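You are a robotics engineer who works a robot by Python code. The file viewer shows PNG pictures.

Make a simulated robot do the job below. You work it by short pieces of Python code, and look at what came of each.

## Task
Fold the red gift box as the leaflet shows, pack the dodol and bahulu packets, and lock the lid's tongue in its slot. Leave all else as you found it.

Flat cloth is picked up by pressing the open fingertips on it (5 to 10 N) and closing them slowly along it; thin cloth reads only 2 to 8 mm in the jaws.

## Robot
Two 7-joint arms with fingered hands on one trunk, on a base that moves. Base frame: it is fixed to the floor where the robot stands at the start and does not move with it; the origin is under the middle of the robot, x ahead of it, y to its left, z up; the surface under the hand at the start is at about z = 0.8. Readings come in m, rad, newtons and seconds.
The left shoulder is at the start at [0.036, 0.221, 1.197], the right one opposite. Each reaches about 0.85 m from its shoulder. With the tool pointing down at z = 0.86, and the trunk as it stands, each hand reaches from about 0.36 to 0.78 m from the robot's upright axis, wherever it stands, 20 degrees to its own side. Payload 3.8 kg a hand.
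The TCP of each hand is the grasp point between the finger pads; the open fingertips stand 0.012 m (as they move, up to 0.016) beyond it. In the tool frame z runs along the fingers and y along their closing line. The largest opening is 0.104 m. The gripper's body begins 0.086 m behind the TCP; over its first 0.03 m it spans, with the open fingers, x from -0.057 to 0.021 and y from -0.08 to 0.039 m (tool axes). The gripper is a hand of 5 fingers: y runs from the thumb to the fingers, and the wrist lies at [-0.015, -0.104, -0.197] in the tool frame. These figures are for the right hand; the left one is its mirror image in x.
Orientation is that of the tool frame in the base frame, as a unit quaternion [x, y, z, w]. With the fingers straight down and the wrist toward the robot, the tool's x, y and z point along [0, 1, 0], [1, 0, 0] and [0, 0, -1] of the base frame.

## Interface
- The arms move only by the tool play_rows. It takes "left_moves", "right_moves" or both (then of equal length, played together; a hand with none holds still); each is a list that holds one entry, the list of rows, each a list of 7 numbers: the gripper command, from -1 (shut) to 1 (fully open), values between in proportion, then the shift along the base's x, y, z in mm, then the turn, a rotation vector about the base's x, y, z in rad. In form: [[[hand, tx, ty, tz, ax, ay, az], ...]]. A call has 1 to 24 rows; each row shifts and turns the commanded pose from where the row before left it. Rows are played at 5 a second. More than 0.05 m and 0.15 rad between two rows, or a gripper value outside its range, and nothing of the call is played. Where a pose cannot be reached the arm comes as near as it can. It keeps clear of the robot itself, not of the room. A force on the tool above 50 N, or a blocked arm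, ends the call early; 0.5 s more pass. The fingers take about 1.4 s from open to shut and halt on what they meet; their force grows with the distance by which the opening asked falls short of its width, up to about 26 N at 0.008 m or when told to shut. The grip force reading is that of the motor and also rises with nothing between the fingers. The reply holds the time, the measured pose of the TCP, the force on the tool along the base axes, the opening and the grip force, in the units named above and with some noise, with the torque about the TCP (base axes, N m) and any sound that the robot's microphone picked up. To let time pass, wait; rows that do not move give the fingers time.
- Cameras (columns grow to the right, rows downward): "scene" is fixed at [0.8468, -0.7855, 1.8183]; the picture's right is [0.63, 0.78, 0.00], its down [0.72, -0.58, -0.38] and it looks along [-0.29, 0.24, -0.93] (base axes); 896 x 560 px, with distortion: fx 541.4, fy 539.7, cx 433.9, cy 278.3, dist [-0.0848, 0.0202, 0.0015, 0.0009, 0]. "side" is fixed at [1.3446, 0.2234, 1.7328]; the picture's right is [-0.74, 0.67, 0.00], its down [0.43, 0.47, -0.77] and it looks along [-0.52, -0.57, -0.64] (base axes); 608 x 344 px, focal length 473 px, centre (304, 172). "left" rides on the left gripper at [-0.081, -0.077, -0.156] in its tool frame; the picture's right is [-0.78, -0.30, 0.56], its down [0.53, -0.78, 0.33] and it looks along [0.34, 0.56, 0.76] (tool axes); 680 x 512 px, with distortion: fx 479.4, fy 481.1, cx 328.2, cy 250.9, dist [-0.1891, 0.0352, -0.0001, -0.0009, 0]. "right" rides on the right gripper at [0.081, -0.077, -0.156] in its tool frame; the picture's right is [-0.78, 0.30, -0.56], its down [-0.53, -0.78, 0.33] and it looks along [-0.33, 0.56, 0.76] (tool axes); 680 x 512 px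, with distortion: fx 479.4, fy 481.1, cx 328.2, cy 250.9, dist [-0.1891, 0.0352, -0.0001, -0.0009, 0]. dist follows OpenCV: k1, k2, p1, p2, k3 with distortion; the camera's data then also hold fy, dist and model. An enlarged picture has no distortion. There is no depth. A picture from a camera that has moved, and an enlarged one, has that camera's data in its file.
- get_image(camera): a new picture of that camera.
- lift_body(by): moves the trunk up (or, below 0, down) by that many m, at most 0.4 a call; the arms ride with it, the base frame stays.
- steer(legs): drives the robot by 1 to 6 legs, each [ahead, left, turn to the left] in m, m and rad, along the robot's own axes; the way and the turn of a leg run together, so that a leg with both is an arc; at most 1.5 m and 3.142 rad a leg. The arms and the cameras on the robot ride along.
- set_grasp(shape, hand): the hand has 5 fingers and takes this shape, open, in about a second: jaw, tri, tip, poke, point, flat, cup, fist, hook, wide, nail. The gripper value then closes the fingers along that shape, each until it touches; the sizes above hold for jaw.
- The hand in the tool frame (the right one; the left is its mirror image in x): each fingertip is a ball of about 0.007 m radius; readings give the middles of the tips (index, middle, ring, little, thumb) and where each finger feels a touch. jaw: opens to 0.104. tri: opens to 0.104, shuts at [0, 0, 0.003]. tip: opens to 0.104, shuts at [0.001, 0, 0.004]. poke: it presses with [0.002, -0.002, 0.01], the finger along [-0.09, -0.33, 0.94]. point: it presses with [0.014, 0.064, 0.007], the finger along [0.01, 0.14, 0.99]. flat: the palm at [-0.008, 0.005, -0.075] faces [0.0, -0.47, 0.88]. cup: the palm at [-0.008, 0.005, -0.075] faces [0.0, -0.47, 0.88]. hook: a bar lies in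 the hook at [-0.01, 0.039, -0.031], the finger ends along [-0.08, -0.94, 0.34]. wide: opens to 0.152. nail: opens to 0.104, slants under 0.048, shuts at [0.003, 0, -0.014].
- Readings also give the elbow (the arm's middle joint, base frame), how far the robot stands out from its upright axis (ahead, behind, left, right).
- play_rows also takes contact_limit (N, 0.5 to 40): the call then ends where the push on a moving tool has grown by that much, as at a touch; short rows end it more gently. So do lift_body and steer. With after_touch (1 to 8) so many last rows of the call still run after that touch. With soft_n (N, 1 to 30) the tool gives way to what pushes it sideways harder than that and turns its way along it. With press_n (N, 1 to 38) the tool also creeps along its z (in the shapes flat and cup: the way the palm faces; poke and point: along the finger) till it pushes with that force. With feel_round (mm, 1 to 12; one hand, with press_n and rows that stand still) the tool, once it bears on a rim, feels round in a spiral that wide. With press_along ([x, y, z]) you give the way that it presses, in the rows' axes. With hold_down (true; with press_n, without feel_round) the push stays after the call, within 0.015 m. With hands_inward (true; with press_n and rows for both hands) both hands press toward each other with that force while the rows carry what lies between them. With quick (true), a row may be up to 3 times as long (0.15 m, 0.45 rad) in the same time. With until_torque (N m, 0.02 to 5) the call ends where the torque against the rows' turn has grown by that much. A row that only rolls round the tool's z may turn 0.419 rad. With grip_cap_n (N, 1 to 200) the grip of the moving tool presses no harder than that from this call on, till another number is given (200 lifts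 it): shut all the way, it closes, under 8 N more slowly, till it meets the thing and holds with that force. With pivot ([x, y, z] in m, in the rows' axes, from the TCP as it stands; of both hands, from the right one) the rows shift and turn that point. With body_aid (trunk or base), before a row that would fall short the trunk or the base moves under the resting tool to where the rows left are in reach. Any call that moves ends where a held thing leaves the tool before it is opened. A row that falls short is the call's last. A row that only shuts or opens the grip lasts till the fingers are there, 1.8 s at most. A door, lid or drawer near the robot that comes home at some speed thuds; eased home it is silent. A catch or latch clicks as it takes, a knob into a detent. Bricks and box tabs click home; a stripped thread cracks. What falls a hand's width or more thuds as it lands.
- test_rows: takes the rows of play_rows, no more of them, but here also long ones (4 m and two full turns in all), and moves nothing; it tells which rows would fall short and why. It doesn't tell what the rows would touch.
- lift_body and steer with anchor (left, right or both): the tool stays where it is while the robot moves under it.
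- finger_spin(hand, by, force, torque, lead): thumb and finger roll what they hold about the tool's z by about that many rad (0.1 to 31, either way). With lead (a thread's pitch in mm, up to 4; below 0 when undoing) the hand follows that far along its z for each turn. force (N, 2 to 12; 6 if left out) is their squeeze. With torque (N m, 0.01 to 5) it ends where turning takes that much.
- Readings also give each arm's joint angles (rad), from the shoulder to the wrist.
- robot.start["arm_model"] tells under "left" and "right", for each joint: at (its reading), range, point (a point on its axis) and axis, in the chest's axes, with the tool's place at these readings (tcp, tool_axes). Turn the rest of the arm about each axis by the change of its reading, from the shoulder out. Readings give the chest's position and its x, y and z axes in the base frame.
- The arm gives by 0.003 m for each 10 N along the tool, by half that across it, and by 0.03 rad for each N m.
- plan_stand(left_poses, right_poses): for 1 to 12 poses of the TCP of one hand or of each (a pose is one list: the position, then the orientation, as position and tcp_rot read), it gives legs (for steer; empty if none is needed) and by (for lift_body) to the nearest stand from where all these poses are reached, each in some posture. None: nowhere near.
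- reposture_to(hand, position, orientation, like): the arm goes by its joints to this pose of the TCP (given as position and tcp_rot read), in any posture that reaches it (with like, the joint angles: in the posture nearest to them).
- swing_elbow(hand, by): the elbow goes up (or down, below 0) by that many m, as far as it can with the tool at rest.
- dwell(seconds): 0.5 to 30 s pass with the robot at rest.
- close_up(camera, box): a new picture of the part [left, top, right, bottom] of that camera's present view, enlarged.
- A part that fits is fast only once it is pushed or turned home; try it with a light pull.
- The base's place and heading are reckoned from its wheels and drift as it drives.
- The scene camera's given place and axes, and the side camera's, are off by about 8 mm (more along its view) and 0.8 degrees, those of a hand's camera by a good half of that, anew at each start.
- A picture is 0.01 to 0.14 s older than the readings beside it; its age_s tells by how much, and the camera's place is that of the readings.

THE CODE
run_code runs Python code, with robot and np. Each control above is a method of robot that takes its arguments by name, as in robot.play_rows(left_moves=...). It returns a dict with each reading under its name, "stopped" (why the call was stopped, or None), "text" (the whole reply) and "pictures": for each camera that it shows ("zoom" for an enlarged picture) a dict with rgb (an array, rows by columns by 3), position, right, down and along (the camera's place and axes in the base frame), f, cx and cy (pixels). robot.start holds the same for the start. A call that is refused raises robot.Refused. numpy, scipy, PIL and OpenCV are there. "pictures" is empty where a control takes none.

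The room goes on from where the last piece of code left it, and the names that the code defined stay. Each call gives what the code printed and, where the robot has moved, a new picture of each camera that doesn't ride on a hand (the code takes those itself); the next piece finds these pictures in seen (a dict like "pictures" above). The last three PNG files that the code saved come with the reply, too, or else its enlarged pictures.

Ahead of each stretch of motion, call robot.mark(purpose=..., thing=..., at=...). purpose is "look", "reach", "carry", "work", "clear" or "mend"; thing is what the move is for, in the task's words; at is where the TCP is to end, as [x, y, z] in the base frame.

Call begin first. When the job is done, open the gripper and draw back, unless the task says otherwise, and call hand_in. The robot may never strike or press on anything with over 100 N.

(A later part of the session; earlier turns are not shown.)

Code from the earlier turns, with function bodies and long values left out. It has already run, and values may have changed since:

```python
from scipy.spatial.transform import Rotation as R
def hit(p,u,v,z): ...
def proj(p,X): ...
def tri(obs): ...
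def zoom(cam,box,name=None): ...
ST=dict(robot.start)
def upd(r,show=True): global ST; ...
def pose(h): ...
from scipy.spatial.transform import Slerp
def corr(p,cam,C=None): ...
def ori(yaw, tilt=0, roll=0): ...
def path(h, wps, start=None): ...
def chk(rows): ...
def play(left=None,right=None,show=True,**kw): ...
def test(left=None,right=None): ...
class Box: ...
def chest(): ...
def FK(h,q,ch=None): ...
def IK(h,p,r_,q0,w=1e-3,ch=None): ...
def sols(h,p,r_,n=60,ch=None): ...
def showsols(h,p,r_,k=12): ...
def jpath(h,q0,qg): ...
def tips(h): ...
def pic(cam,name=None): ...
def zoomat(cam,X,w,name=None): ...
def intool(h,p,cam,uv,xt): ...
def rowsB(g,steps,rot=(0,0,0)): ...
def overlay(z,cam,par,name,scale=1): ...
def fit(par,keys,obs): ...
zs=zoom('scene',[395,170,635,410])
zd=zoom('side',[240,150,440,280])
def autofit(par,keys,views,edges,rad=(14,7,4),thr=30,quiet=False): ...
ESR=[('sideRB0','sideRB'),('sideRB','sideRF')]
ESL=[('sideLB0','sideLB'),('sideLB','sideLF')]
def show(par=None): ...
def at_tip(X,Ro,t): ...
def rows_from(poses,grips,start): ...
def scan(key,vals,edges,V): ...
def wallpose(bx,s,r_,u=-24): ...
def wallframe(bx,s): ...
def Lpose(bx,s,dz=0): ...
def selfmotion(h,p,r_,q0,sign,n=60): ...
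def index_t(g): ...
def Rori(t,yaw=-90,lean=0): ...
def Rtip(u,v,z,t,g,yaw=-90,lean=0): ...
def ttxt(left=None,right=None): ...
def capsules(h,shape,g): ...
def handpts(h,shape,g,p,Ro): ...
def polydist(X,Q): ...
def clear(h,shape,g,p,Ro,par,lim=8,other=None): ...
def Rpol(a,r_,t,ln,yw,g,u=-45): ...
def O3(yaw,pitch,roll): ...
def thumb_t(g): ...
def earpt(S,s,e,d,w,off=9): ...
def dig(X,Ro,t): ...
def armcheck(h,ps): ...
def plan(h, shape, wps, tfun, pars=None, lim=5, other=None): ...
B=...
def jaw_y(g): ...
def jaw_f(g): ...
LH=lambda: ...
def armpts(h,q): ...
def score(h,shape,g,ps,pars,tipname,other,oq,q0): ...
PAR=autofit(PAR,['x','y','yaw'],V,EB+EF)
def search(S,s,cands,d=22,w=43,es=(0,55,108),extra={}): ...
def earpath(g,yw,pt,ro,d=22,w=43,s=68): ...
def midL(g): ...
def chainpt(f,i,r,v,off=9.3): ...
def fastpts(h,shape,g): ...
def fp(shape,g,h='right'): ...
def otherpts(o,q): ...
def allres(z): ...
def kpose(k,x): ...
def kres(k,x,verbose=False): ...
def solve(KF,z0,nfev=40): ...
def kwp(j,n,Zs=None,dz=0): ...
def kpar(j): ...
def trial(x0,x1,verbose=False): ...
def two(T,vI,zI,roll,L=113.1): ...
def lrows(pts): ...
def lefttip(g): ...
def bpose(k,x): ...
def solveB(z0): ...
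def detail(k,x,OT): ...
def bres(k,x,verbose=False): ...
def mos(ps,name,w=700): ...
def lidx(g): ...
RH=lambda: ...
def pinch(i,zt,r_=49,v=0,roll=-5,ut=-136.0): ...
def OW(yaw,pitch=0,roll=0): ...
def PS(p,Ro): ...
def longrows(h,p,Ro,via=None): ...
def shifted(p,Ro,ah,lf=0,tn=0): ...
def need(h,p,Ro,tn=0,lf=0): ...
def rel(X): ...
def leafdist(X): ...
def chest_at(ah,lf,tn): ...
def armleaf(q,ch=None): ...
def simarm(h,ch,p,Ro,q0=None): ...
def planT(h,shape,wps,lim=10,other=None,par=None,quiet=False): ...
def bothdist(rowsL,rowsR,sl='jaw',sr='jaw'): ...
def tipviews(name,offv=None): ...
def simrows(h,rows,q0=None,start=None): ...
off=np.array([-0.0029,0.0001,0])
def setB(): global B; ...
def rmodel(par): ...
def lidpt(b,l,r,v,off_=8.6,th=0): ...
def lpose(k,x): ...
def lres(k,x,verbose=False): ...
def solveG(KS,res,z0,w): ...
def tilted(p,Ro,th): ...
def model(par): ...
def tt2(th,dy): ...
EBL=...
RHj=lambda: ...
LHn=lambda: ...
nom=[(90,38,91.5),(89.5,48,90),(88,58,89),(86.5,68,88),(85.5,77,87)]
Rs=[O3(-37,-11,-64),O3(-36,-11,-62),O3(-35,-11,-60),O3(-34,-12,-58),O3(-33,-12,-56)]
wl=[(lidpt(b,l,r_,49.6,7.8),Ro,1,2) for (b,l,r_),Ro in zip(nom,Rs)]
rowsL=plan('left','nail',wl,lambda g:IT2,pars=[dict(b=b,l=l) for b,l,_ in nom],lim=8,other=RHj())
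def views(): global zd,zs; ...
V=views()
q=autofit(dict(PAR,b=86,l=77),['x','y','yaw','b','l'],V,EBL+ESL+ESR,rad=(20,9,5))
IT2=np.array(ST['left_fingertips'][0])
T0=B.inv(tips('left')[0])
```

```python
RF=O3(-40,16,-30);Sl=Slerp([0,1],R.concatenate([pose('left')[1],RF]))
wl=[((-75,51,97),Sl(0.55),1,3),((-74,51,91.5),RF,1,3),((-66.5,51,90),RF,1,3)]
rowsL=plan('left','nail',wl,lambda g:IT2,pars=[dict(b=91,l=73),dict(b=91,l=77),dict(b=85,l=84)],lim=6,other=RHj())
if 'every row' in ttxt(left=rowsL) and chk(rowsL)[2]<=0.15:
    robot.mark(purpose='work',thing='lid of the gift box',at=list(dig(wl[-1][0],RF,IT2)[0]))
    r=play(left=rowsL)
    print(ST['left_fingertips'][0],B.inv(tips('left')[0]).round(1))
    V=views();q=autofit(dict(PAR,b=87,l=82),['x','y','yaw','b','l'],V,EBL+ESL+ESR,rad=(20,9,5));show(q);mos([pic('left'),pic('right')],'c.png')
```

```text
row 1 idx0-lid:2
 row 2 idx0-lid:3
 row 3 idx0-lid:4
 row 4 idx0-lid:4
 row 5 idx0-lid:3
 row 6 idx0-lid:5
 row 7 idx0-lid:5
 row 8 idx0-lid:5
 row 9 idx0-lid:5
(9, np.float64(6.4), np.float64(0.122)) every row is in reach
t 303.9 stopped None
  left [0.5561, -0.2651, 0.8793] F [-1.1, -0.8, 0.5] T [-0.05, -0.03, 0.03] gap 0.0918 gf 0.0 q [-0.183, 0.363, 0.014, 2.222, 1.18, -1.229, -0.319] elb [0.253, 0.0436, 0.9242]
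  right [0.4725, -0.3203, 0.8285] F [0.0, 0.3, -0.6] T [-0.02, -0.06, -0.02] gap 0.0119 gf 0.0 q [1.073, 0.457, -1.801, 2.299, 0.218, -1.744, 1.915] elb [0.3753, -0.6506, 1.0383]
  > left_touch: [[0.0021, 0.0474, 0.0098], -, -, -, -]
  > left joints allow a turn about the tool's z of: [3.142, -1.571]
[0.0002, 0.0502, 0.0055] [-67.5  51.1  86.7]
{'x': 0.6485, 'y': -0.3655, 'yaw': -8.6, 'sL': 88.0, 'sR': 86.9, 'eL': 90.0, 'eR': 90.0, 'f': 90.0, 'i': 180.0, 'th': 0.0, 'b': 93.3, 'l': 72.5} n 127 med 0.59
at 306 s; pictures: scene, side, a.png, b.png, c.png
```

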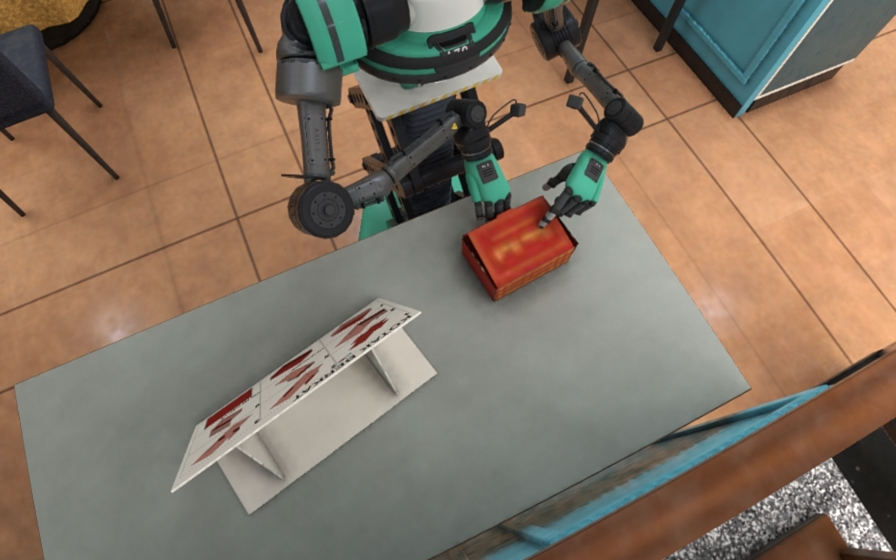

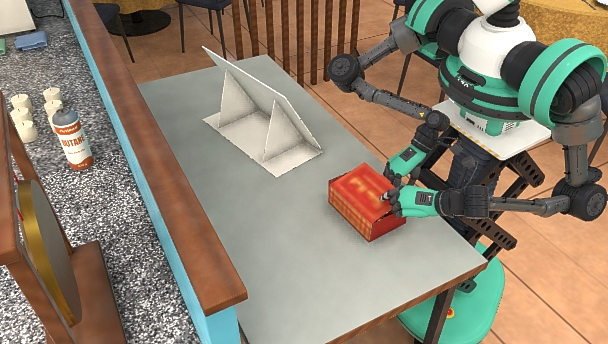

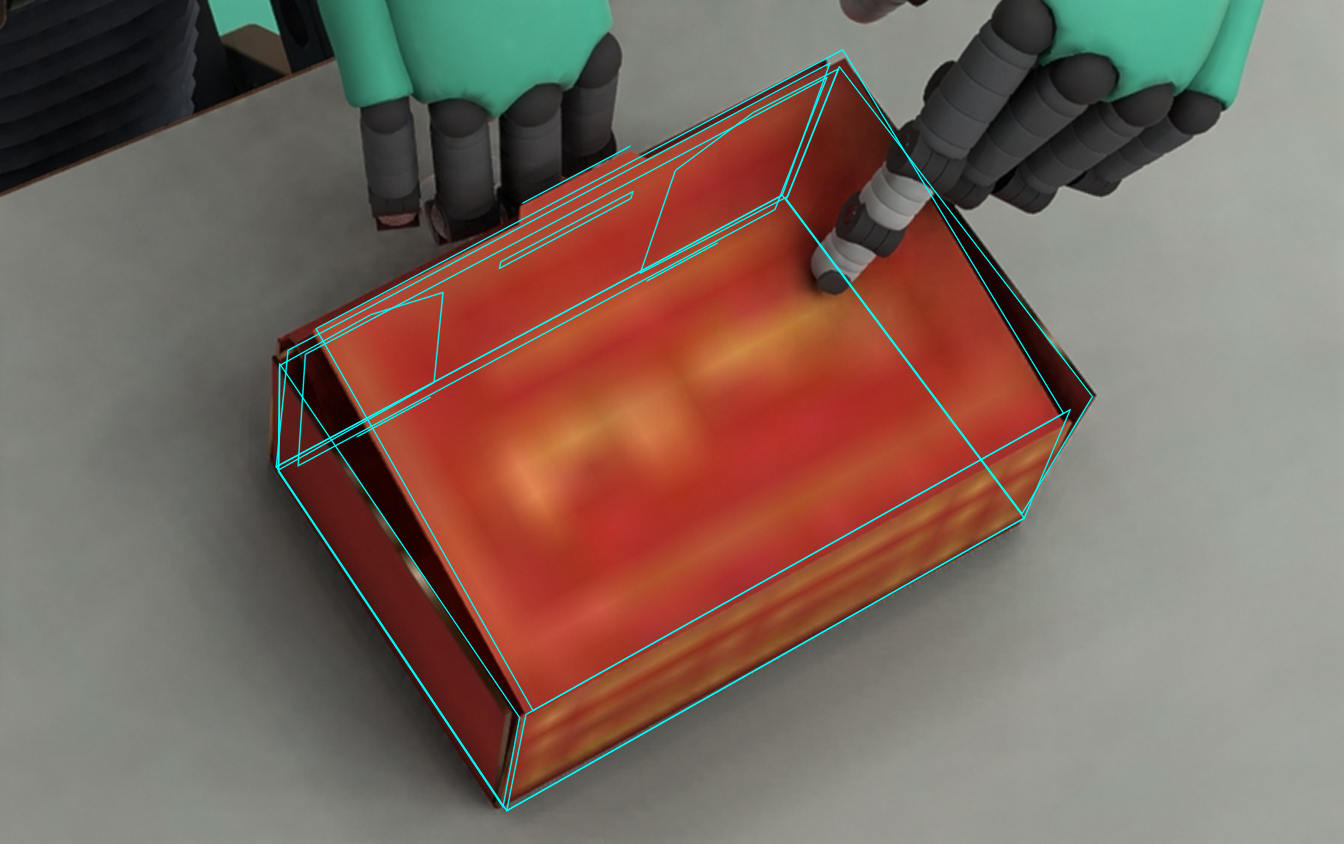

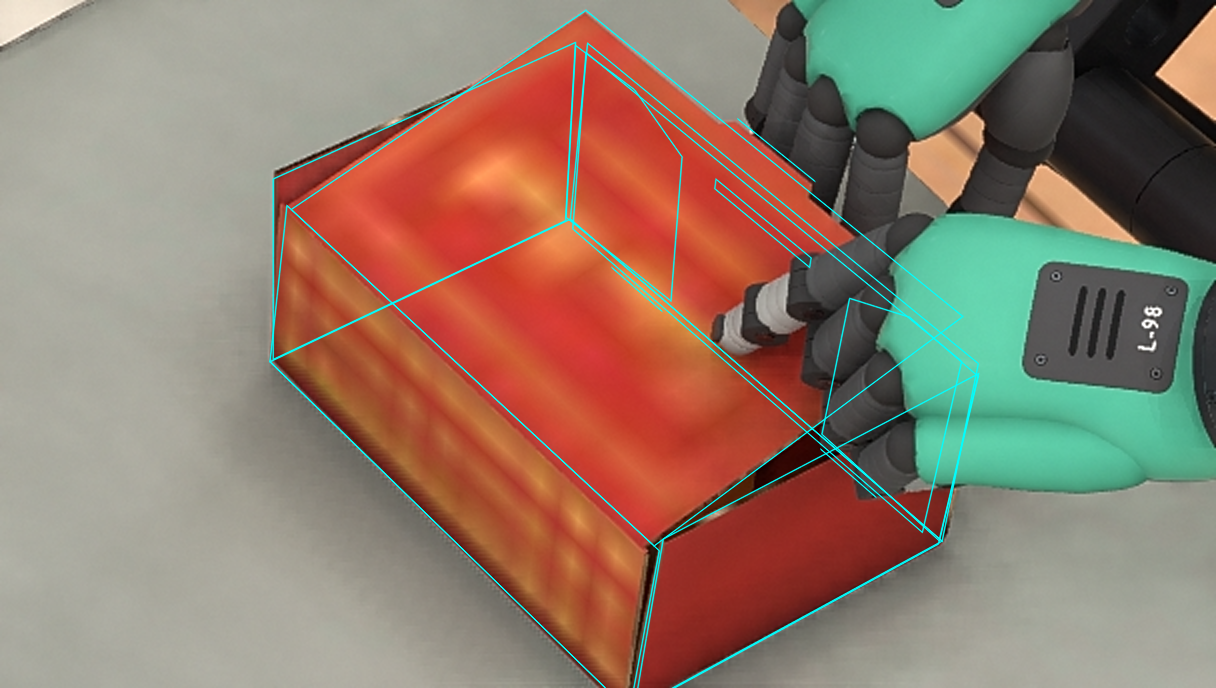

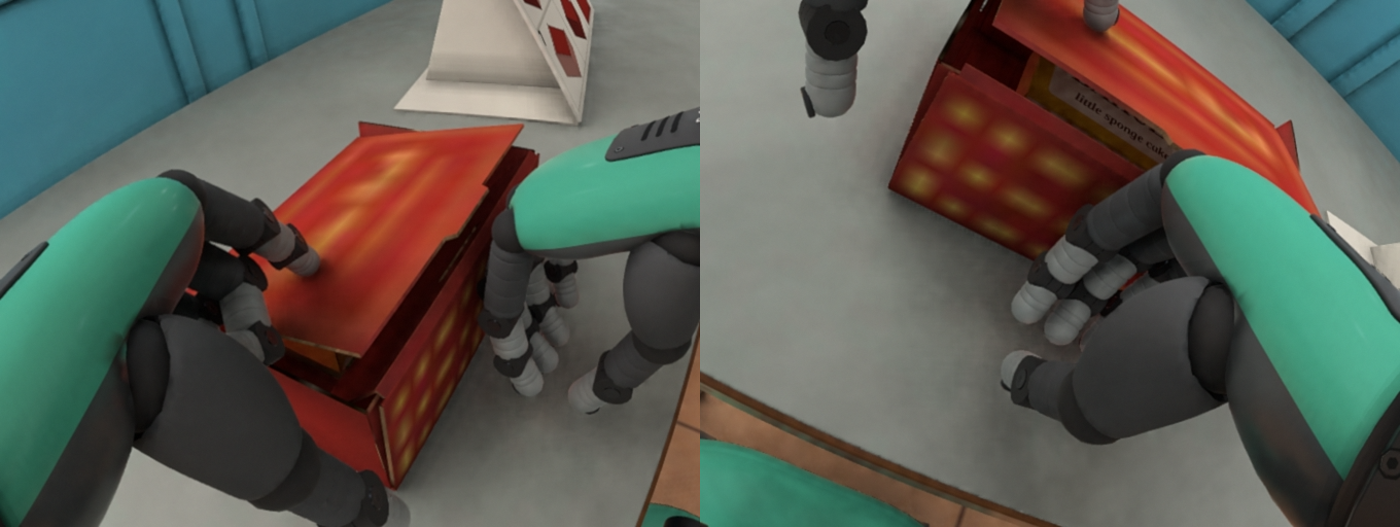

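```python
c1=zoomat('scene',B(0,-92,62),50);c2=zoomat('side',B(0,-92,62),40);c3=zoomat('scene',B(-120,-88,82),50);c4=zoomat('side',B(-120,-88,85),40)
c5=zoomat('scene',B(0,92,62),50);c6=zoomat('side',B(0,92,62),40)
mos([c1,c2,c3,c4,c5,c6],'a.png');print(c1['rgb'].shape,c2['rgb'].shape)
```

```text
(563, 896, 3) (344, 608, 3)
at 310 s; pictures: a.png
```

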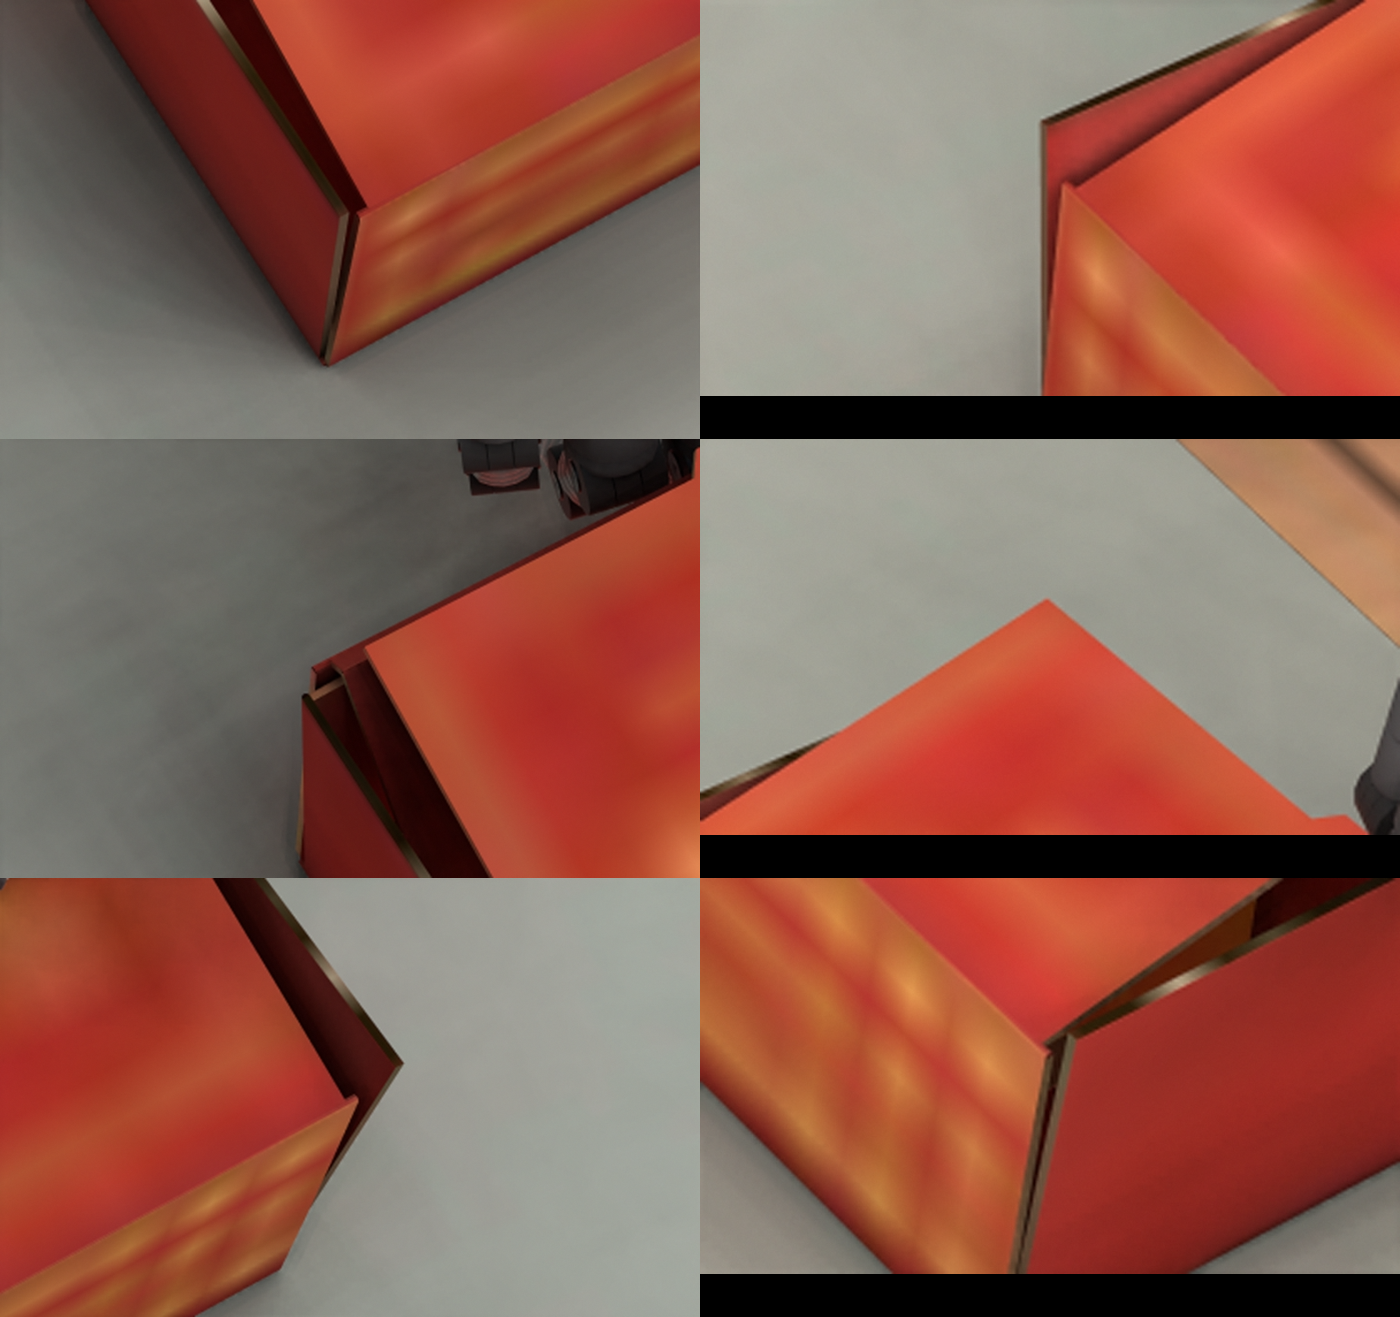

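```python
def S_(c,u,v,row): return (corr(c,'scene'),u*896/700,(v-439*row)*896/700)
def D_(c,u,v,row): return (corr(c,'side'),(u-700)*608/700,(v-439*row)*608/700)
Bf=lambda X:B.inv(X+off-[0,0,0.0015]).round(1)
for nm,a,b in (('sideR top',S_(c1,344,214,0),D_(c2,1043,122,0)),('backR top',S_(c1,359,216,0),D_(c2,1066,186,0)),('sideL top',S_(c5,402,1064,2),D_(c6,1072,1037,2)),('backL top',S_(c5,356,1100,2),D_(c6,1047,1055,2)),('lidR',S_(c3,367,649,1),D_(c4,1047,600,1))):
    X,e=tri([a,b]);print(nm,Bf(X),np.round(np.array(e)*1000,1))
zz=0.803
print('floor RB',Bf(hit(*S_(c1,328,365,0),zz-0.0005)),'floor LB',Bf(hit(*S_(c5,281,1268,2),zz-0.0005)))
print('side R front top',Bf(hit(*S_(c3,305,696,1),zz+0.0752)),'front top',Bf(hit(*S_(c3,313,668,1),zz+0.0767)),'spine in',Bf(hit(*S_(c3,343,673,1),zz+0.0767)))
```

```text
sideR top [ -1.2 -96.7  75.4] [0. 0.]
backR top [ -2.5 -91.6  65.1] [0. 0.]
sideL top [-1.4 96.1 75.2] [0.2 0.2]
backL top [-2.6 90.1 65.4] [0.1 0.1]
lidR [-119.4  -88.6   93.7] [0.2 0.2]
floor RB [  0.6 -91.7  -0.5] floor LB [ 0.5 90.4 -0.5]
side R front top [-124.3  -96.9   75.2] front top [-127.7  -93.4   76.7] spine in [-124.3  -89.3   76.7]
at 310 s; pictures: none, as the robot has not moved
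```

```python
r=robot.dwell(seconds=1.0);upd(r,False)
eu,ev=B.ax()
for h in('left','right'):
    F=np.array(r.get(h+'_mean force',r[h+'_contact_force']));print(h,F,'u,v,z',np.round([F@eu,F@ev,F[2]],2),r[h+'_wrist_torque'],r.get(h+'_touch'))
print(B.inv(tips('left')[0]).round(1))
```

```text
left [ 0.34 -0.67  0.41] u,v,z [ 0.45 -0.6   0.41] [-0.02, 0.0, 0.02] [[0.0015, 0.0458, 0.0098], None, None, None, None]
right [-0.06  0.16  0.16] u,v,z [-0.09  0.15  0.16] [-0.02, -0.02, 0.02] None
[-69.6  52.6  87. ]
at 313 s; pictures: scene, side
```

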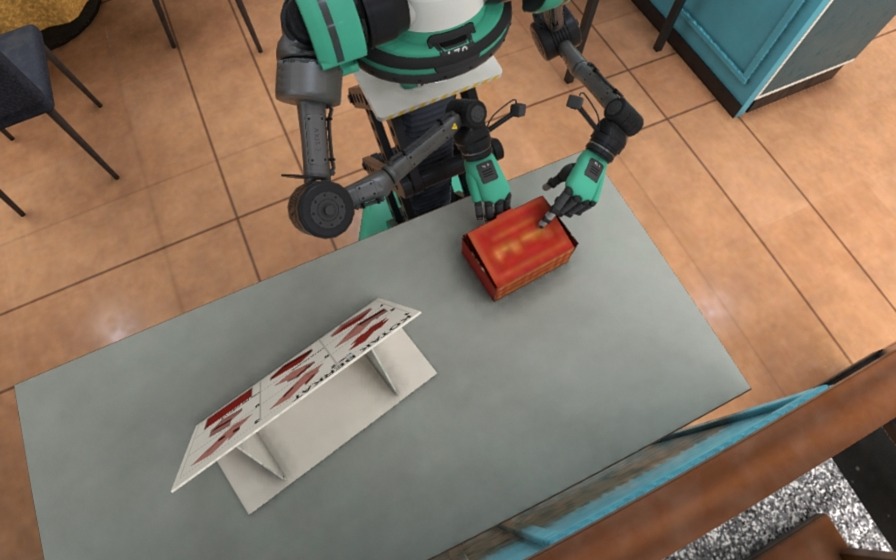

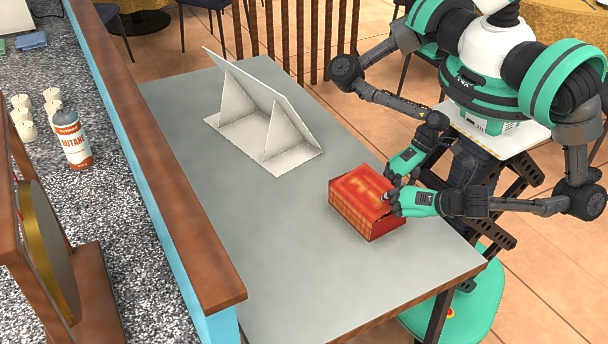

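```python
robot.mark(purpose='work',thing="lid's tongue of the gift box",at=list(pose('left')[0]+[0,0,-0.011]))
r=play(left=rowsB(1,[(-0.5,0,-4),(-0.5,0,-3.5),(0,0,-2),(0,0,-1.5),(0,0,-1)]),contact_limit=4)
print(B.inv(tips('left')[0]).round(1),ST['left_fingertips'][0])
c3=zoomat('scene',B(-120,-50,78),70);c1=zoomat('scene',B(0,-92,62),50);mos([c3,c1,pic('left'),pic('right')],'a.png')
```

```text
t 314.2 stopped None
  left [0.5549, -0.2654, 0.8696] F [0.4, 0.1, 4.1] T [-0.14, -0.11, -0.01] gap 0.09 gf 0.1 q [-0.202, 0.358, 0.01, 2.201, 1.187, -1.206, -0.36] elb [0.2502, 0.0414, 0.9259]
  right [0.4722, -0.3202, 0.8285] F [-0.5, 0.4, 0.2] T [-0.02, 0.02, -0.01] gap 0.0119 gf 0.0 q [1.073, 0.457, -1.801, 2.297, 0.218, -1.744, 1.915] elb [0.3753, -0.6506, 1.0383]
  > left_touch: [[0.0013, 0.0485, 0.0078], -, -, -, -]
  > left joints allow a turn about the tool's z of: [3.142, -1.571]
[-69.4  50.3  78.5] [-0.0009, 0.0502, 0.0048]
at 315 s; pictures: scene, side, a.png
```

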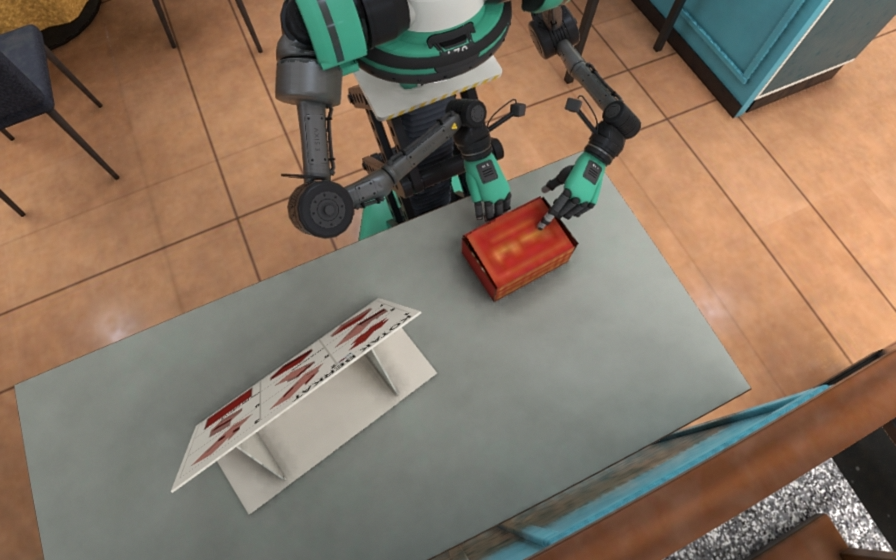

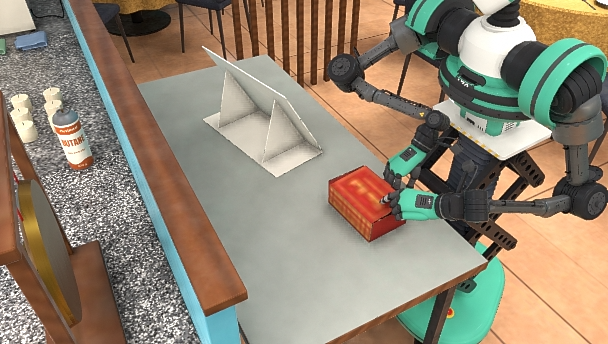

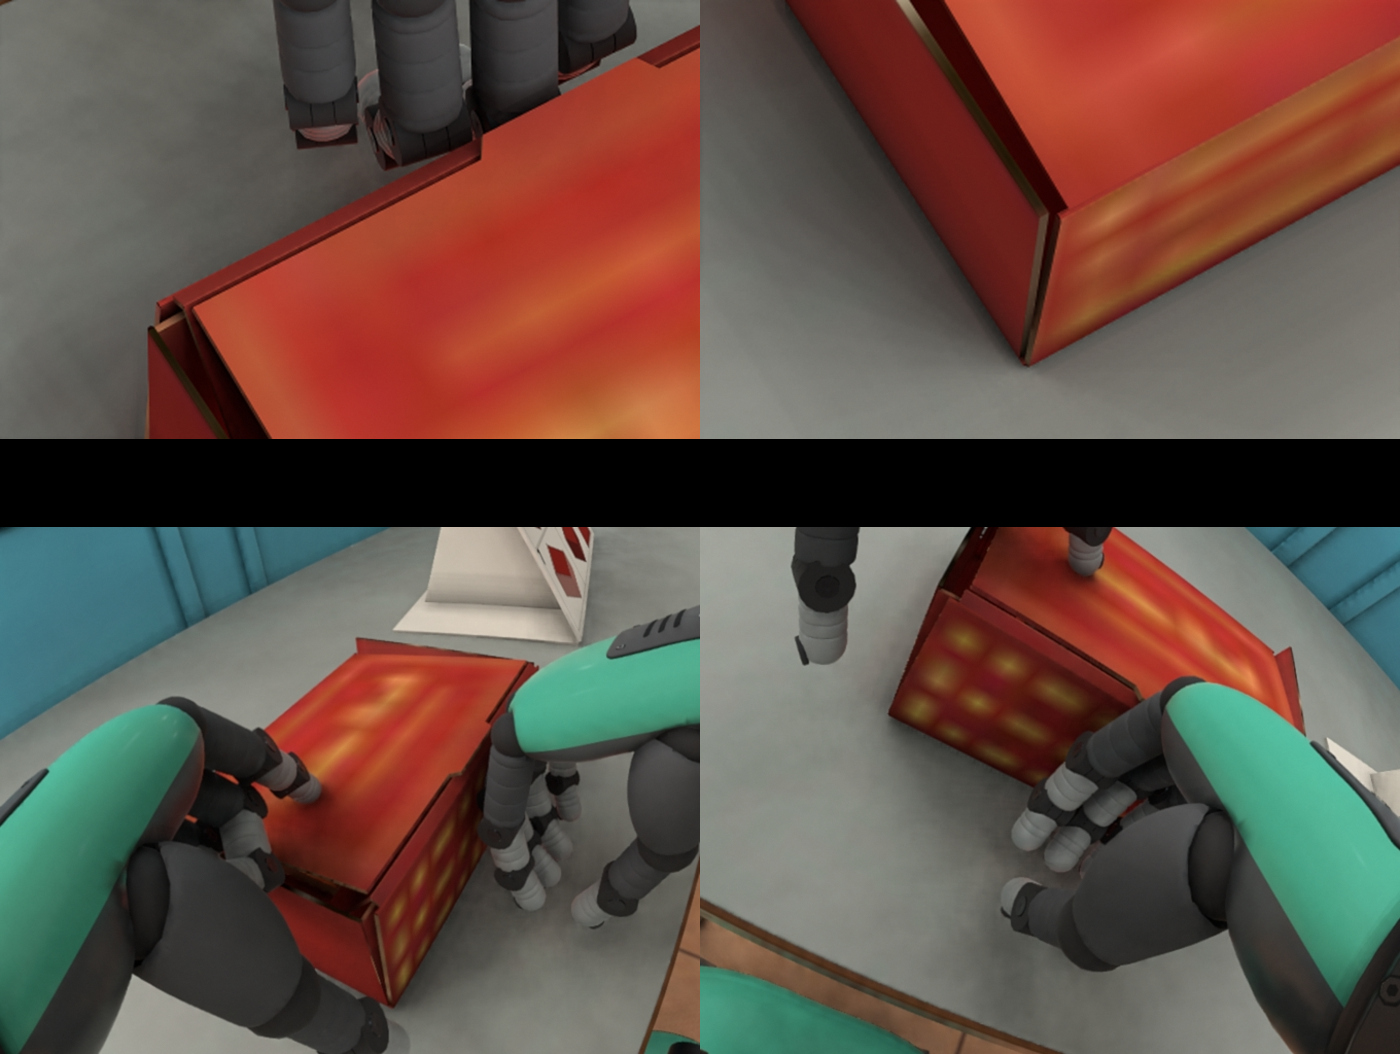

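```python
robot.mark(purpose='work',thing="lid's tongue of the gift box",at=list(pose('left')[0]+0.0065*B.ax()[0]))
r=play(left=rowsB(1,[(1.5,0,-0.4),(2,0,-0.4),(2,0,-0.3),(1,0,0)]))
print(B.inv(tips('left')[0]).round(1),ST['left_fingertips'][0])
c3=zoomat('scene',B(-120,-50,78),70);c1=zoomat('scene',B(0,-92,62),50);mos([c3,c1,pic('left'),pic('right')],'a.png')
```

```text
t 316.3 stopped None
  left [0.561, -0.2676, 0.8671] F [-0.3, 0.1, 1.3] T [-0.04, -0.06, -0.02] gap 0.0919 gf 0.1 q [-0.176, 0.358, 0.002, 2.176, 1.183, -1.208, -0.354] elb [0.2568, 0.0398, 0.9244]
  right [0.4725, -0.3203, 0.8285] F [-0.7, -1.2, -0.1] T [-0.03, -0.05, 0.02] gap 0.0119 gf 0.1 q [1.075, 0.457, -1.801, 2.299, 0.218, -1.744, 1.915] elb [0.3753, -0.6506, 1.0383]
  > left_touch: [[0.003, 0.0463, 0.009], -, -, -, -]
  > left joints allow a turn about the tool's z of: [3.142, -1.571]
  > heard: click
[-62.3  50.7  73.7] [0.0013, 0.0492, 0.0057]
at 317 s; pictures: scene, side, a.png
```

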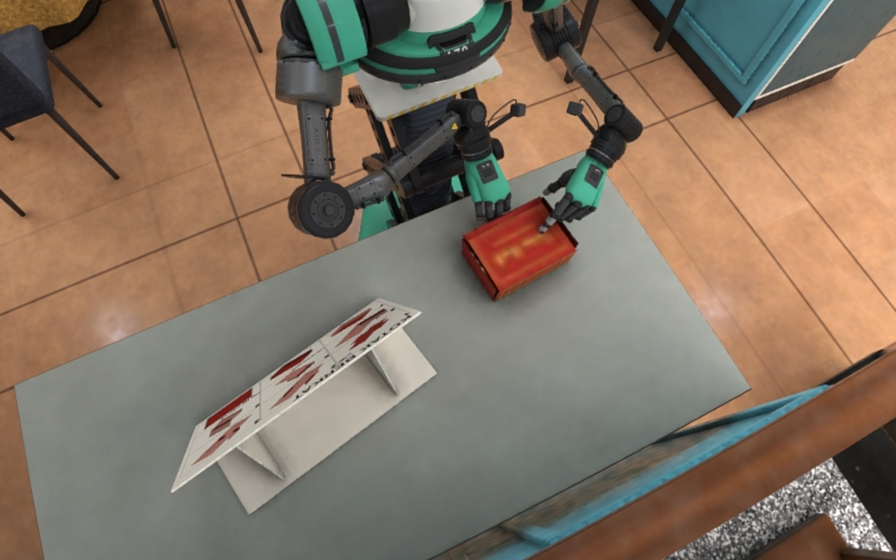

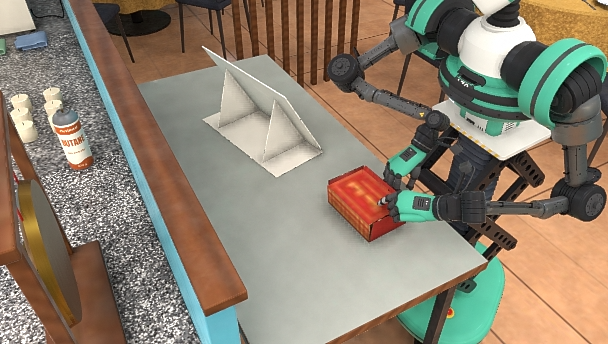

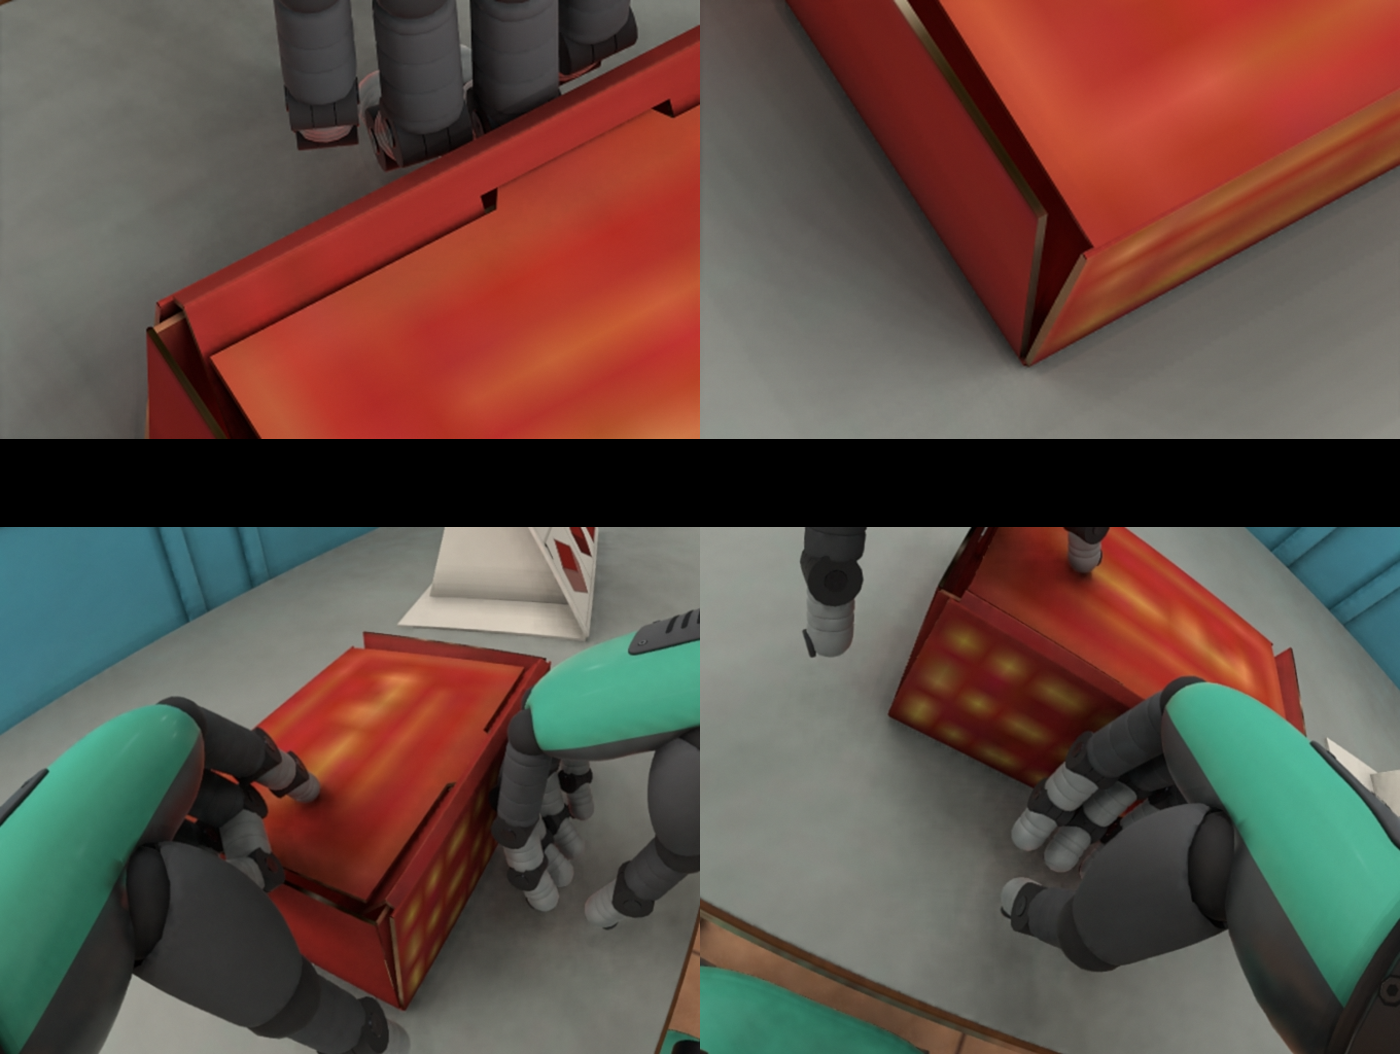

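```python
c1=zoomat('scene',B(-120,0,68),40);c2=zoomat('side',B(-120,0,68),34);c3=zoomat('scene',B(-120,-88,70),40);c4=zoomat('side',B(-120,-88,70),34);c5=zoomat('scene',B(0,-92,62),40);c6=zoomat('side',B(0,-92,62),34)
mos([c1,c2,c3,c4,c5,c6],'a.png')
pL=pic('left');u,v=proj(pL,B(-121,0,68))[0];zoom('left',[u-70,v-53,u+70,v+53],'b.png');
```

```text
at 322 s; pictures: a.png, b.png
```

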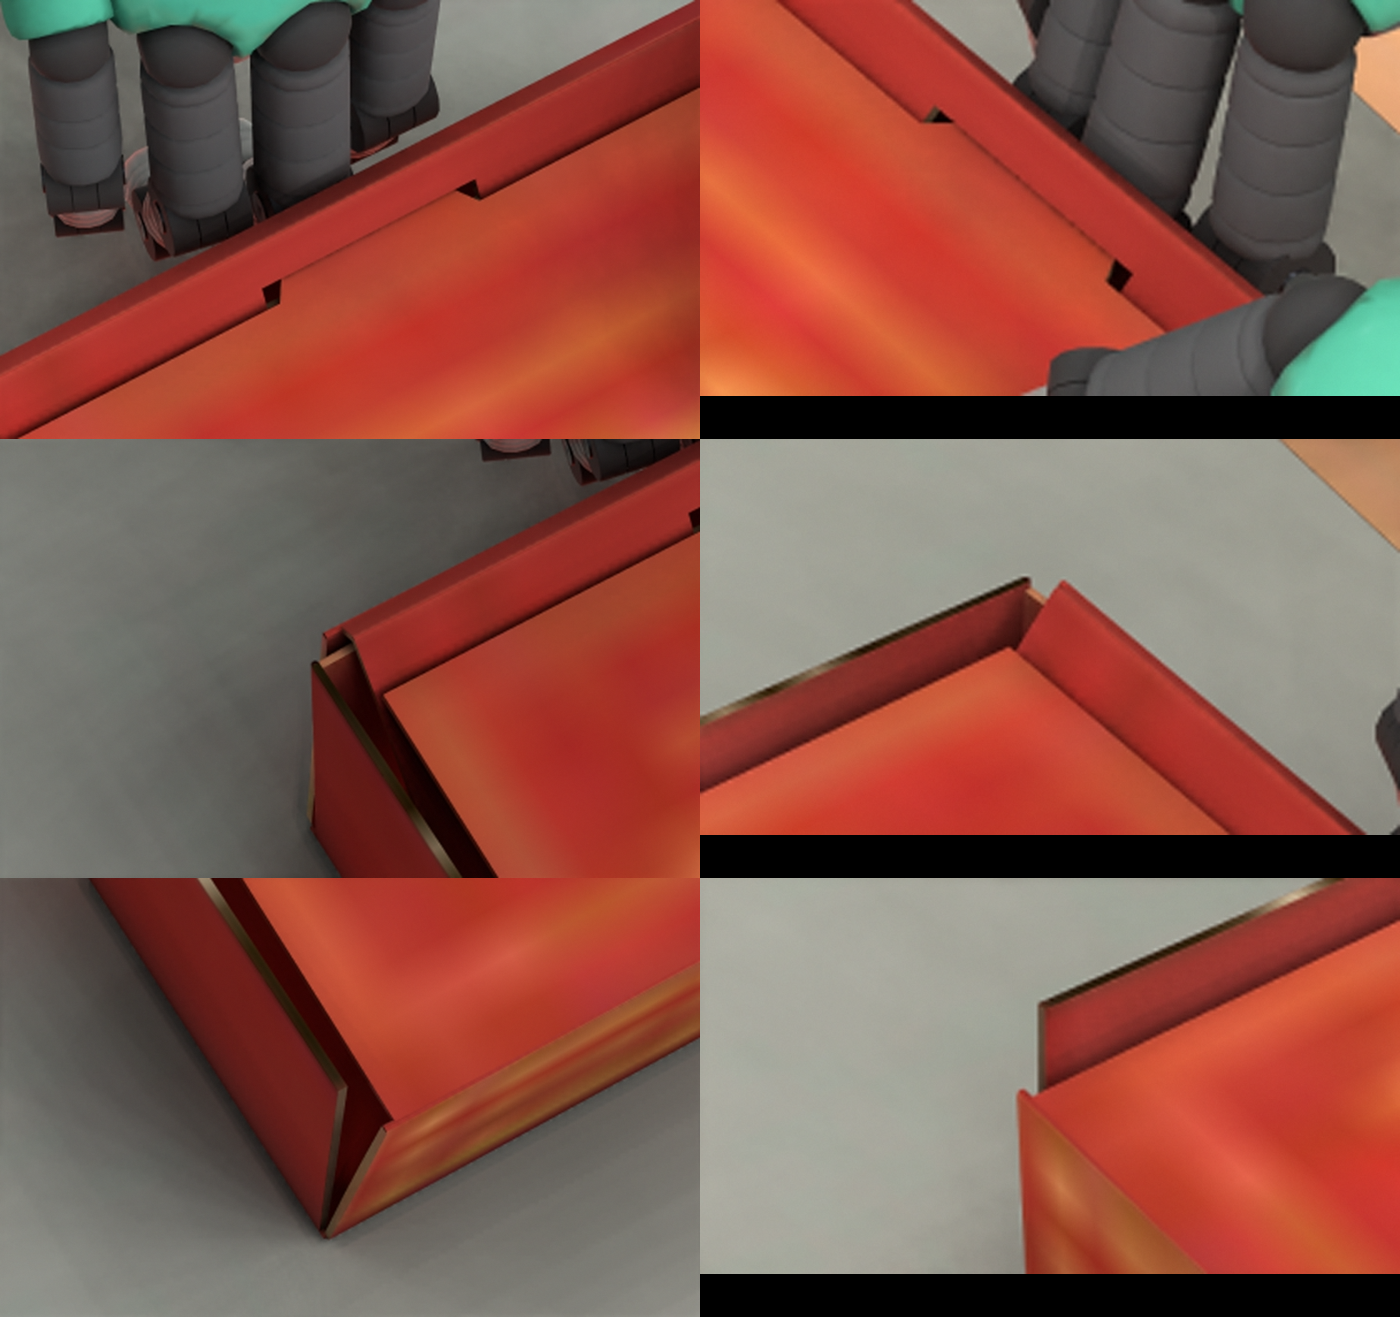

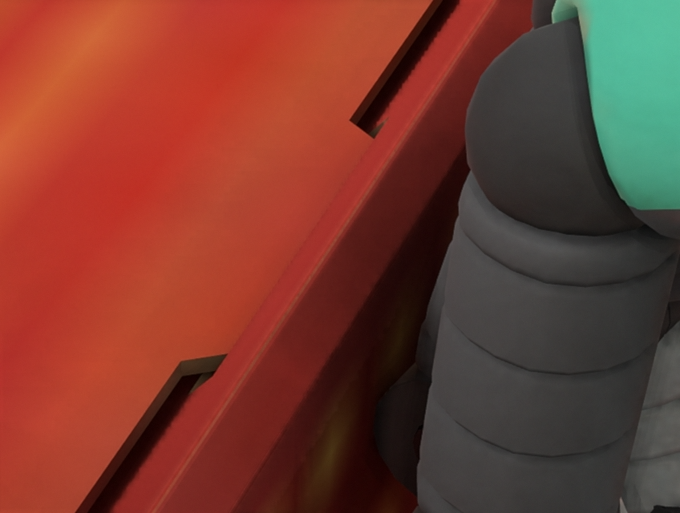

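```python
for nm,a,b in (('slot top R',S_(c1,263,288,0),D_(c2,933,108,0)),('slot top L',S_(c1,475,181,0),D_(c2,1132,273,0)),('tongue root R',S_(c1,280,303,0),D_(c2,921,123,0)),('tongue root L',S_(c1,481,199,0),D_(c2,1107,279,0)),('lidR',S_(c3,383,695,1),D_(c4,1010,648,1)),('inner top R',S_(c3,351,633,1),D_(c4,1061,584,1)),('backR top',S_(c5,386,1127,2),D_(c6,1019,1095,2))):
    X,e=tri([a,b]);print(nm,Bf(X),np.round(np.array(e)*1000,1))
pL=pic('left');u,v=proj(pL,B(-110,90,60))[0];a=zoom('left',[u-70,v-53,u+70,v+53])
pR=pic('right');u,v=proj(pR,B(-115,90,70))[0];b=zoom('right',[u-70,max(v-53,0),u+70,max(v-53,0)+106])
mos([a,b,zoomat('scene',B(-115,88,70),40),zoomat('scene',B(-105,-90,60),36)],'a.png')
```

```text
slot top R [-118.6  -23.2   71.9] [0.2 0.2]
slot top L [-118.6   21.4   72. ] [0.2 0.2]
tongue root R [-115.   -21.9   71.4] [0.1 0.1]
tongue root L [-114.9   20.3   71.9] [0.1 0.1]
lidR [-114.8  -88.7   71.1] [0.1 0.1]
inner top R [-124.9  -89.8   78.7] [0.1 0.1]
backR top [  6.  -91.4  65. ] [0.4 0.4]
at 325 s; pictures: a.png
```

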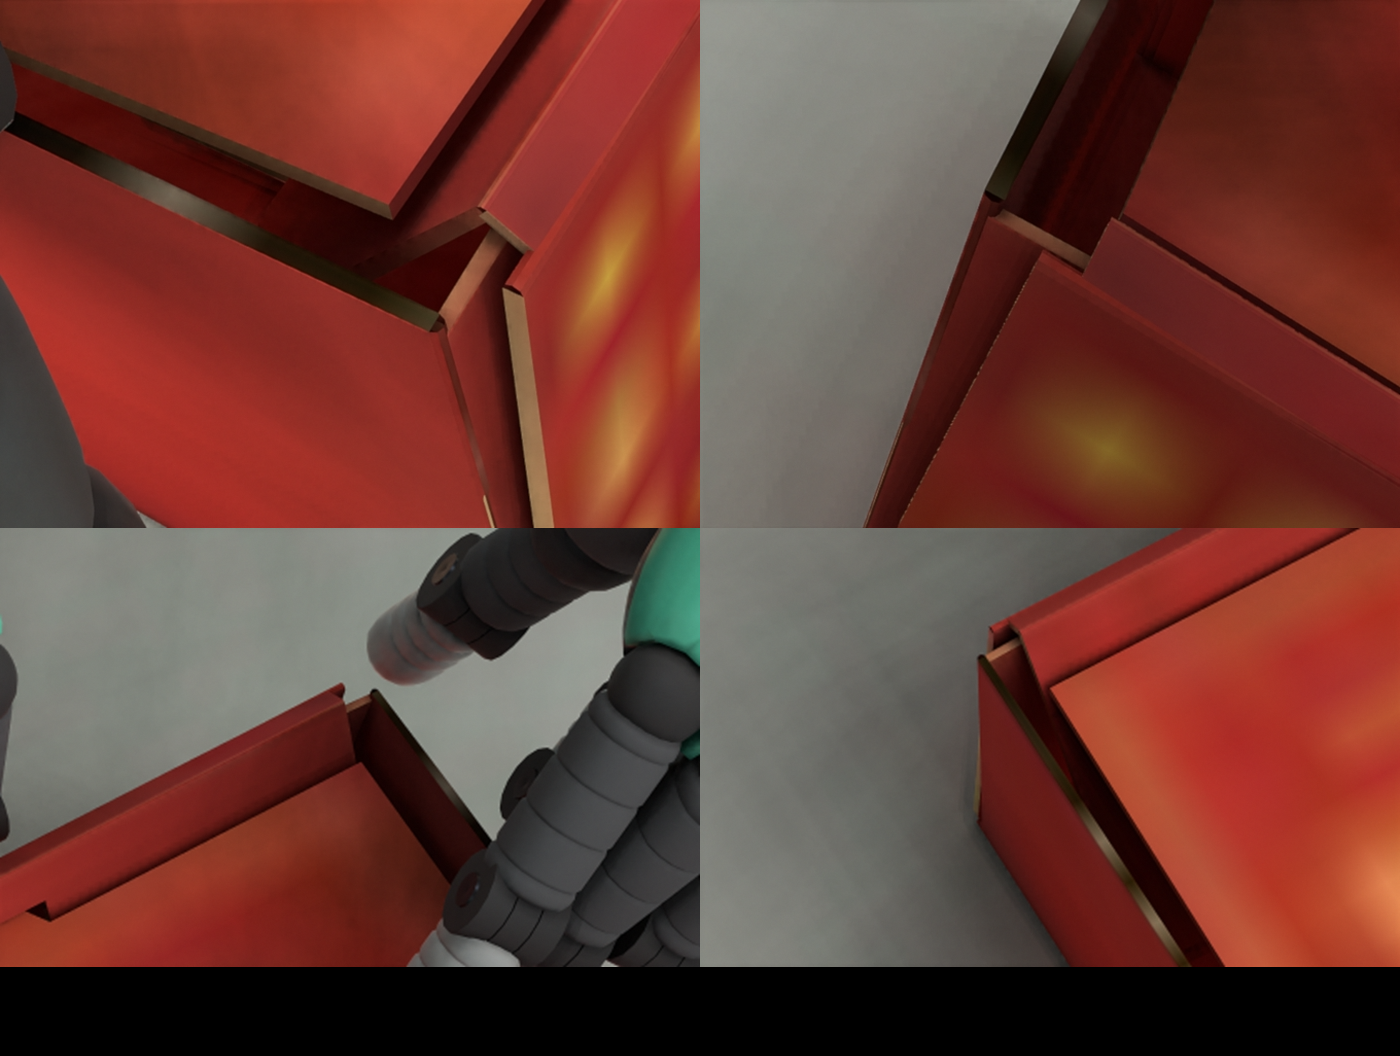

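```python
PAR.update(i=138,b=85.5,l=92.5)
IT2=np.array(ST['left_fingertips'][0]);T0=B.inv(tips('left')[0]);print(T0.round(1))
RO=O3(-34,-11,-62);Sl=Slerp([0,1],R.concatenate([pose('left')[1],RO]))
wl=[(T0+[5,0,-0.3],Sl(0),1,2),(T0+[8,0,9],Sl(0.15),1,2),((-49,52,101),Sl(0.7),1,4)]
rowsL=plan('left','nail',wl,lambda g:IT2,pars=[dict(b=81,l=96),dict(b=80,l=91),dict(b=75,l=82)],lim=6,other=RHj())
if 'every row' in ttxt(left=rowsL) and chk(rowsL)[2]<=0.15:
    robot.mark(purpose='mend',thing='lid of the gift box, reopened to seat the front tabs',at=list(dig(wl[-1][0],wl[-1][1],IT2)[0]))
    r=play(left=rowsL)
    print(B.inv(tips('left')[0]).round(1))
    V=views();mos([zs,zd,pic('left'),pic('right')],'c.png')
```

```text
[-62.3  50.7  73.7]
 row 1 idx0-lid:2
 row 2 idx0-lid:2
 row 3 idx0-lid:1
 row 4 idx0-lid:4
 row 5 idx0-lid:4
 row 6 idx0-lid:4
 row 7 idx0-lid:5
 row 8 idx0-lid:5
(8, np.float64(8.3), np.float64(0.101)) every row is in reach
t 328.9 stopped None
  left [0.5719, -0.2703, 0.9073] F [-0.7, 0.1, 0.8] T [0.0, 0.01, 0.03] gap 0.0935 gf 0.1 q [0.059, 0.358, 0.0, 2.016, 1.325, -1.482, 0.122] elb [0.3184, 0.0263, 0.9219]
  right [0.4724, -0.3203, 0.8285] F [-0.4, -1.2, -0.1] T [-0.02, 0.01, -0.01] gap 0.0119 gf 0.1 q [1.073, 0.457, -1.801, 2.297, 0.216, -1.742, 1.915] elb [0.3764, -0.6476, 1.0378]
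  > left joints allow a turn about the tool's z of: [2.967, -2.967]
[-40.   48.4 102.1]
at 329 s; pictures: scene, side, c.png
```

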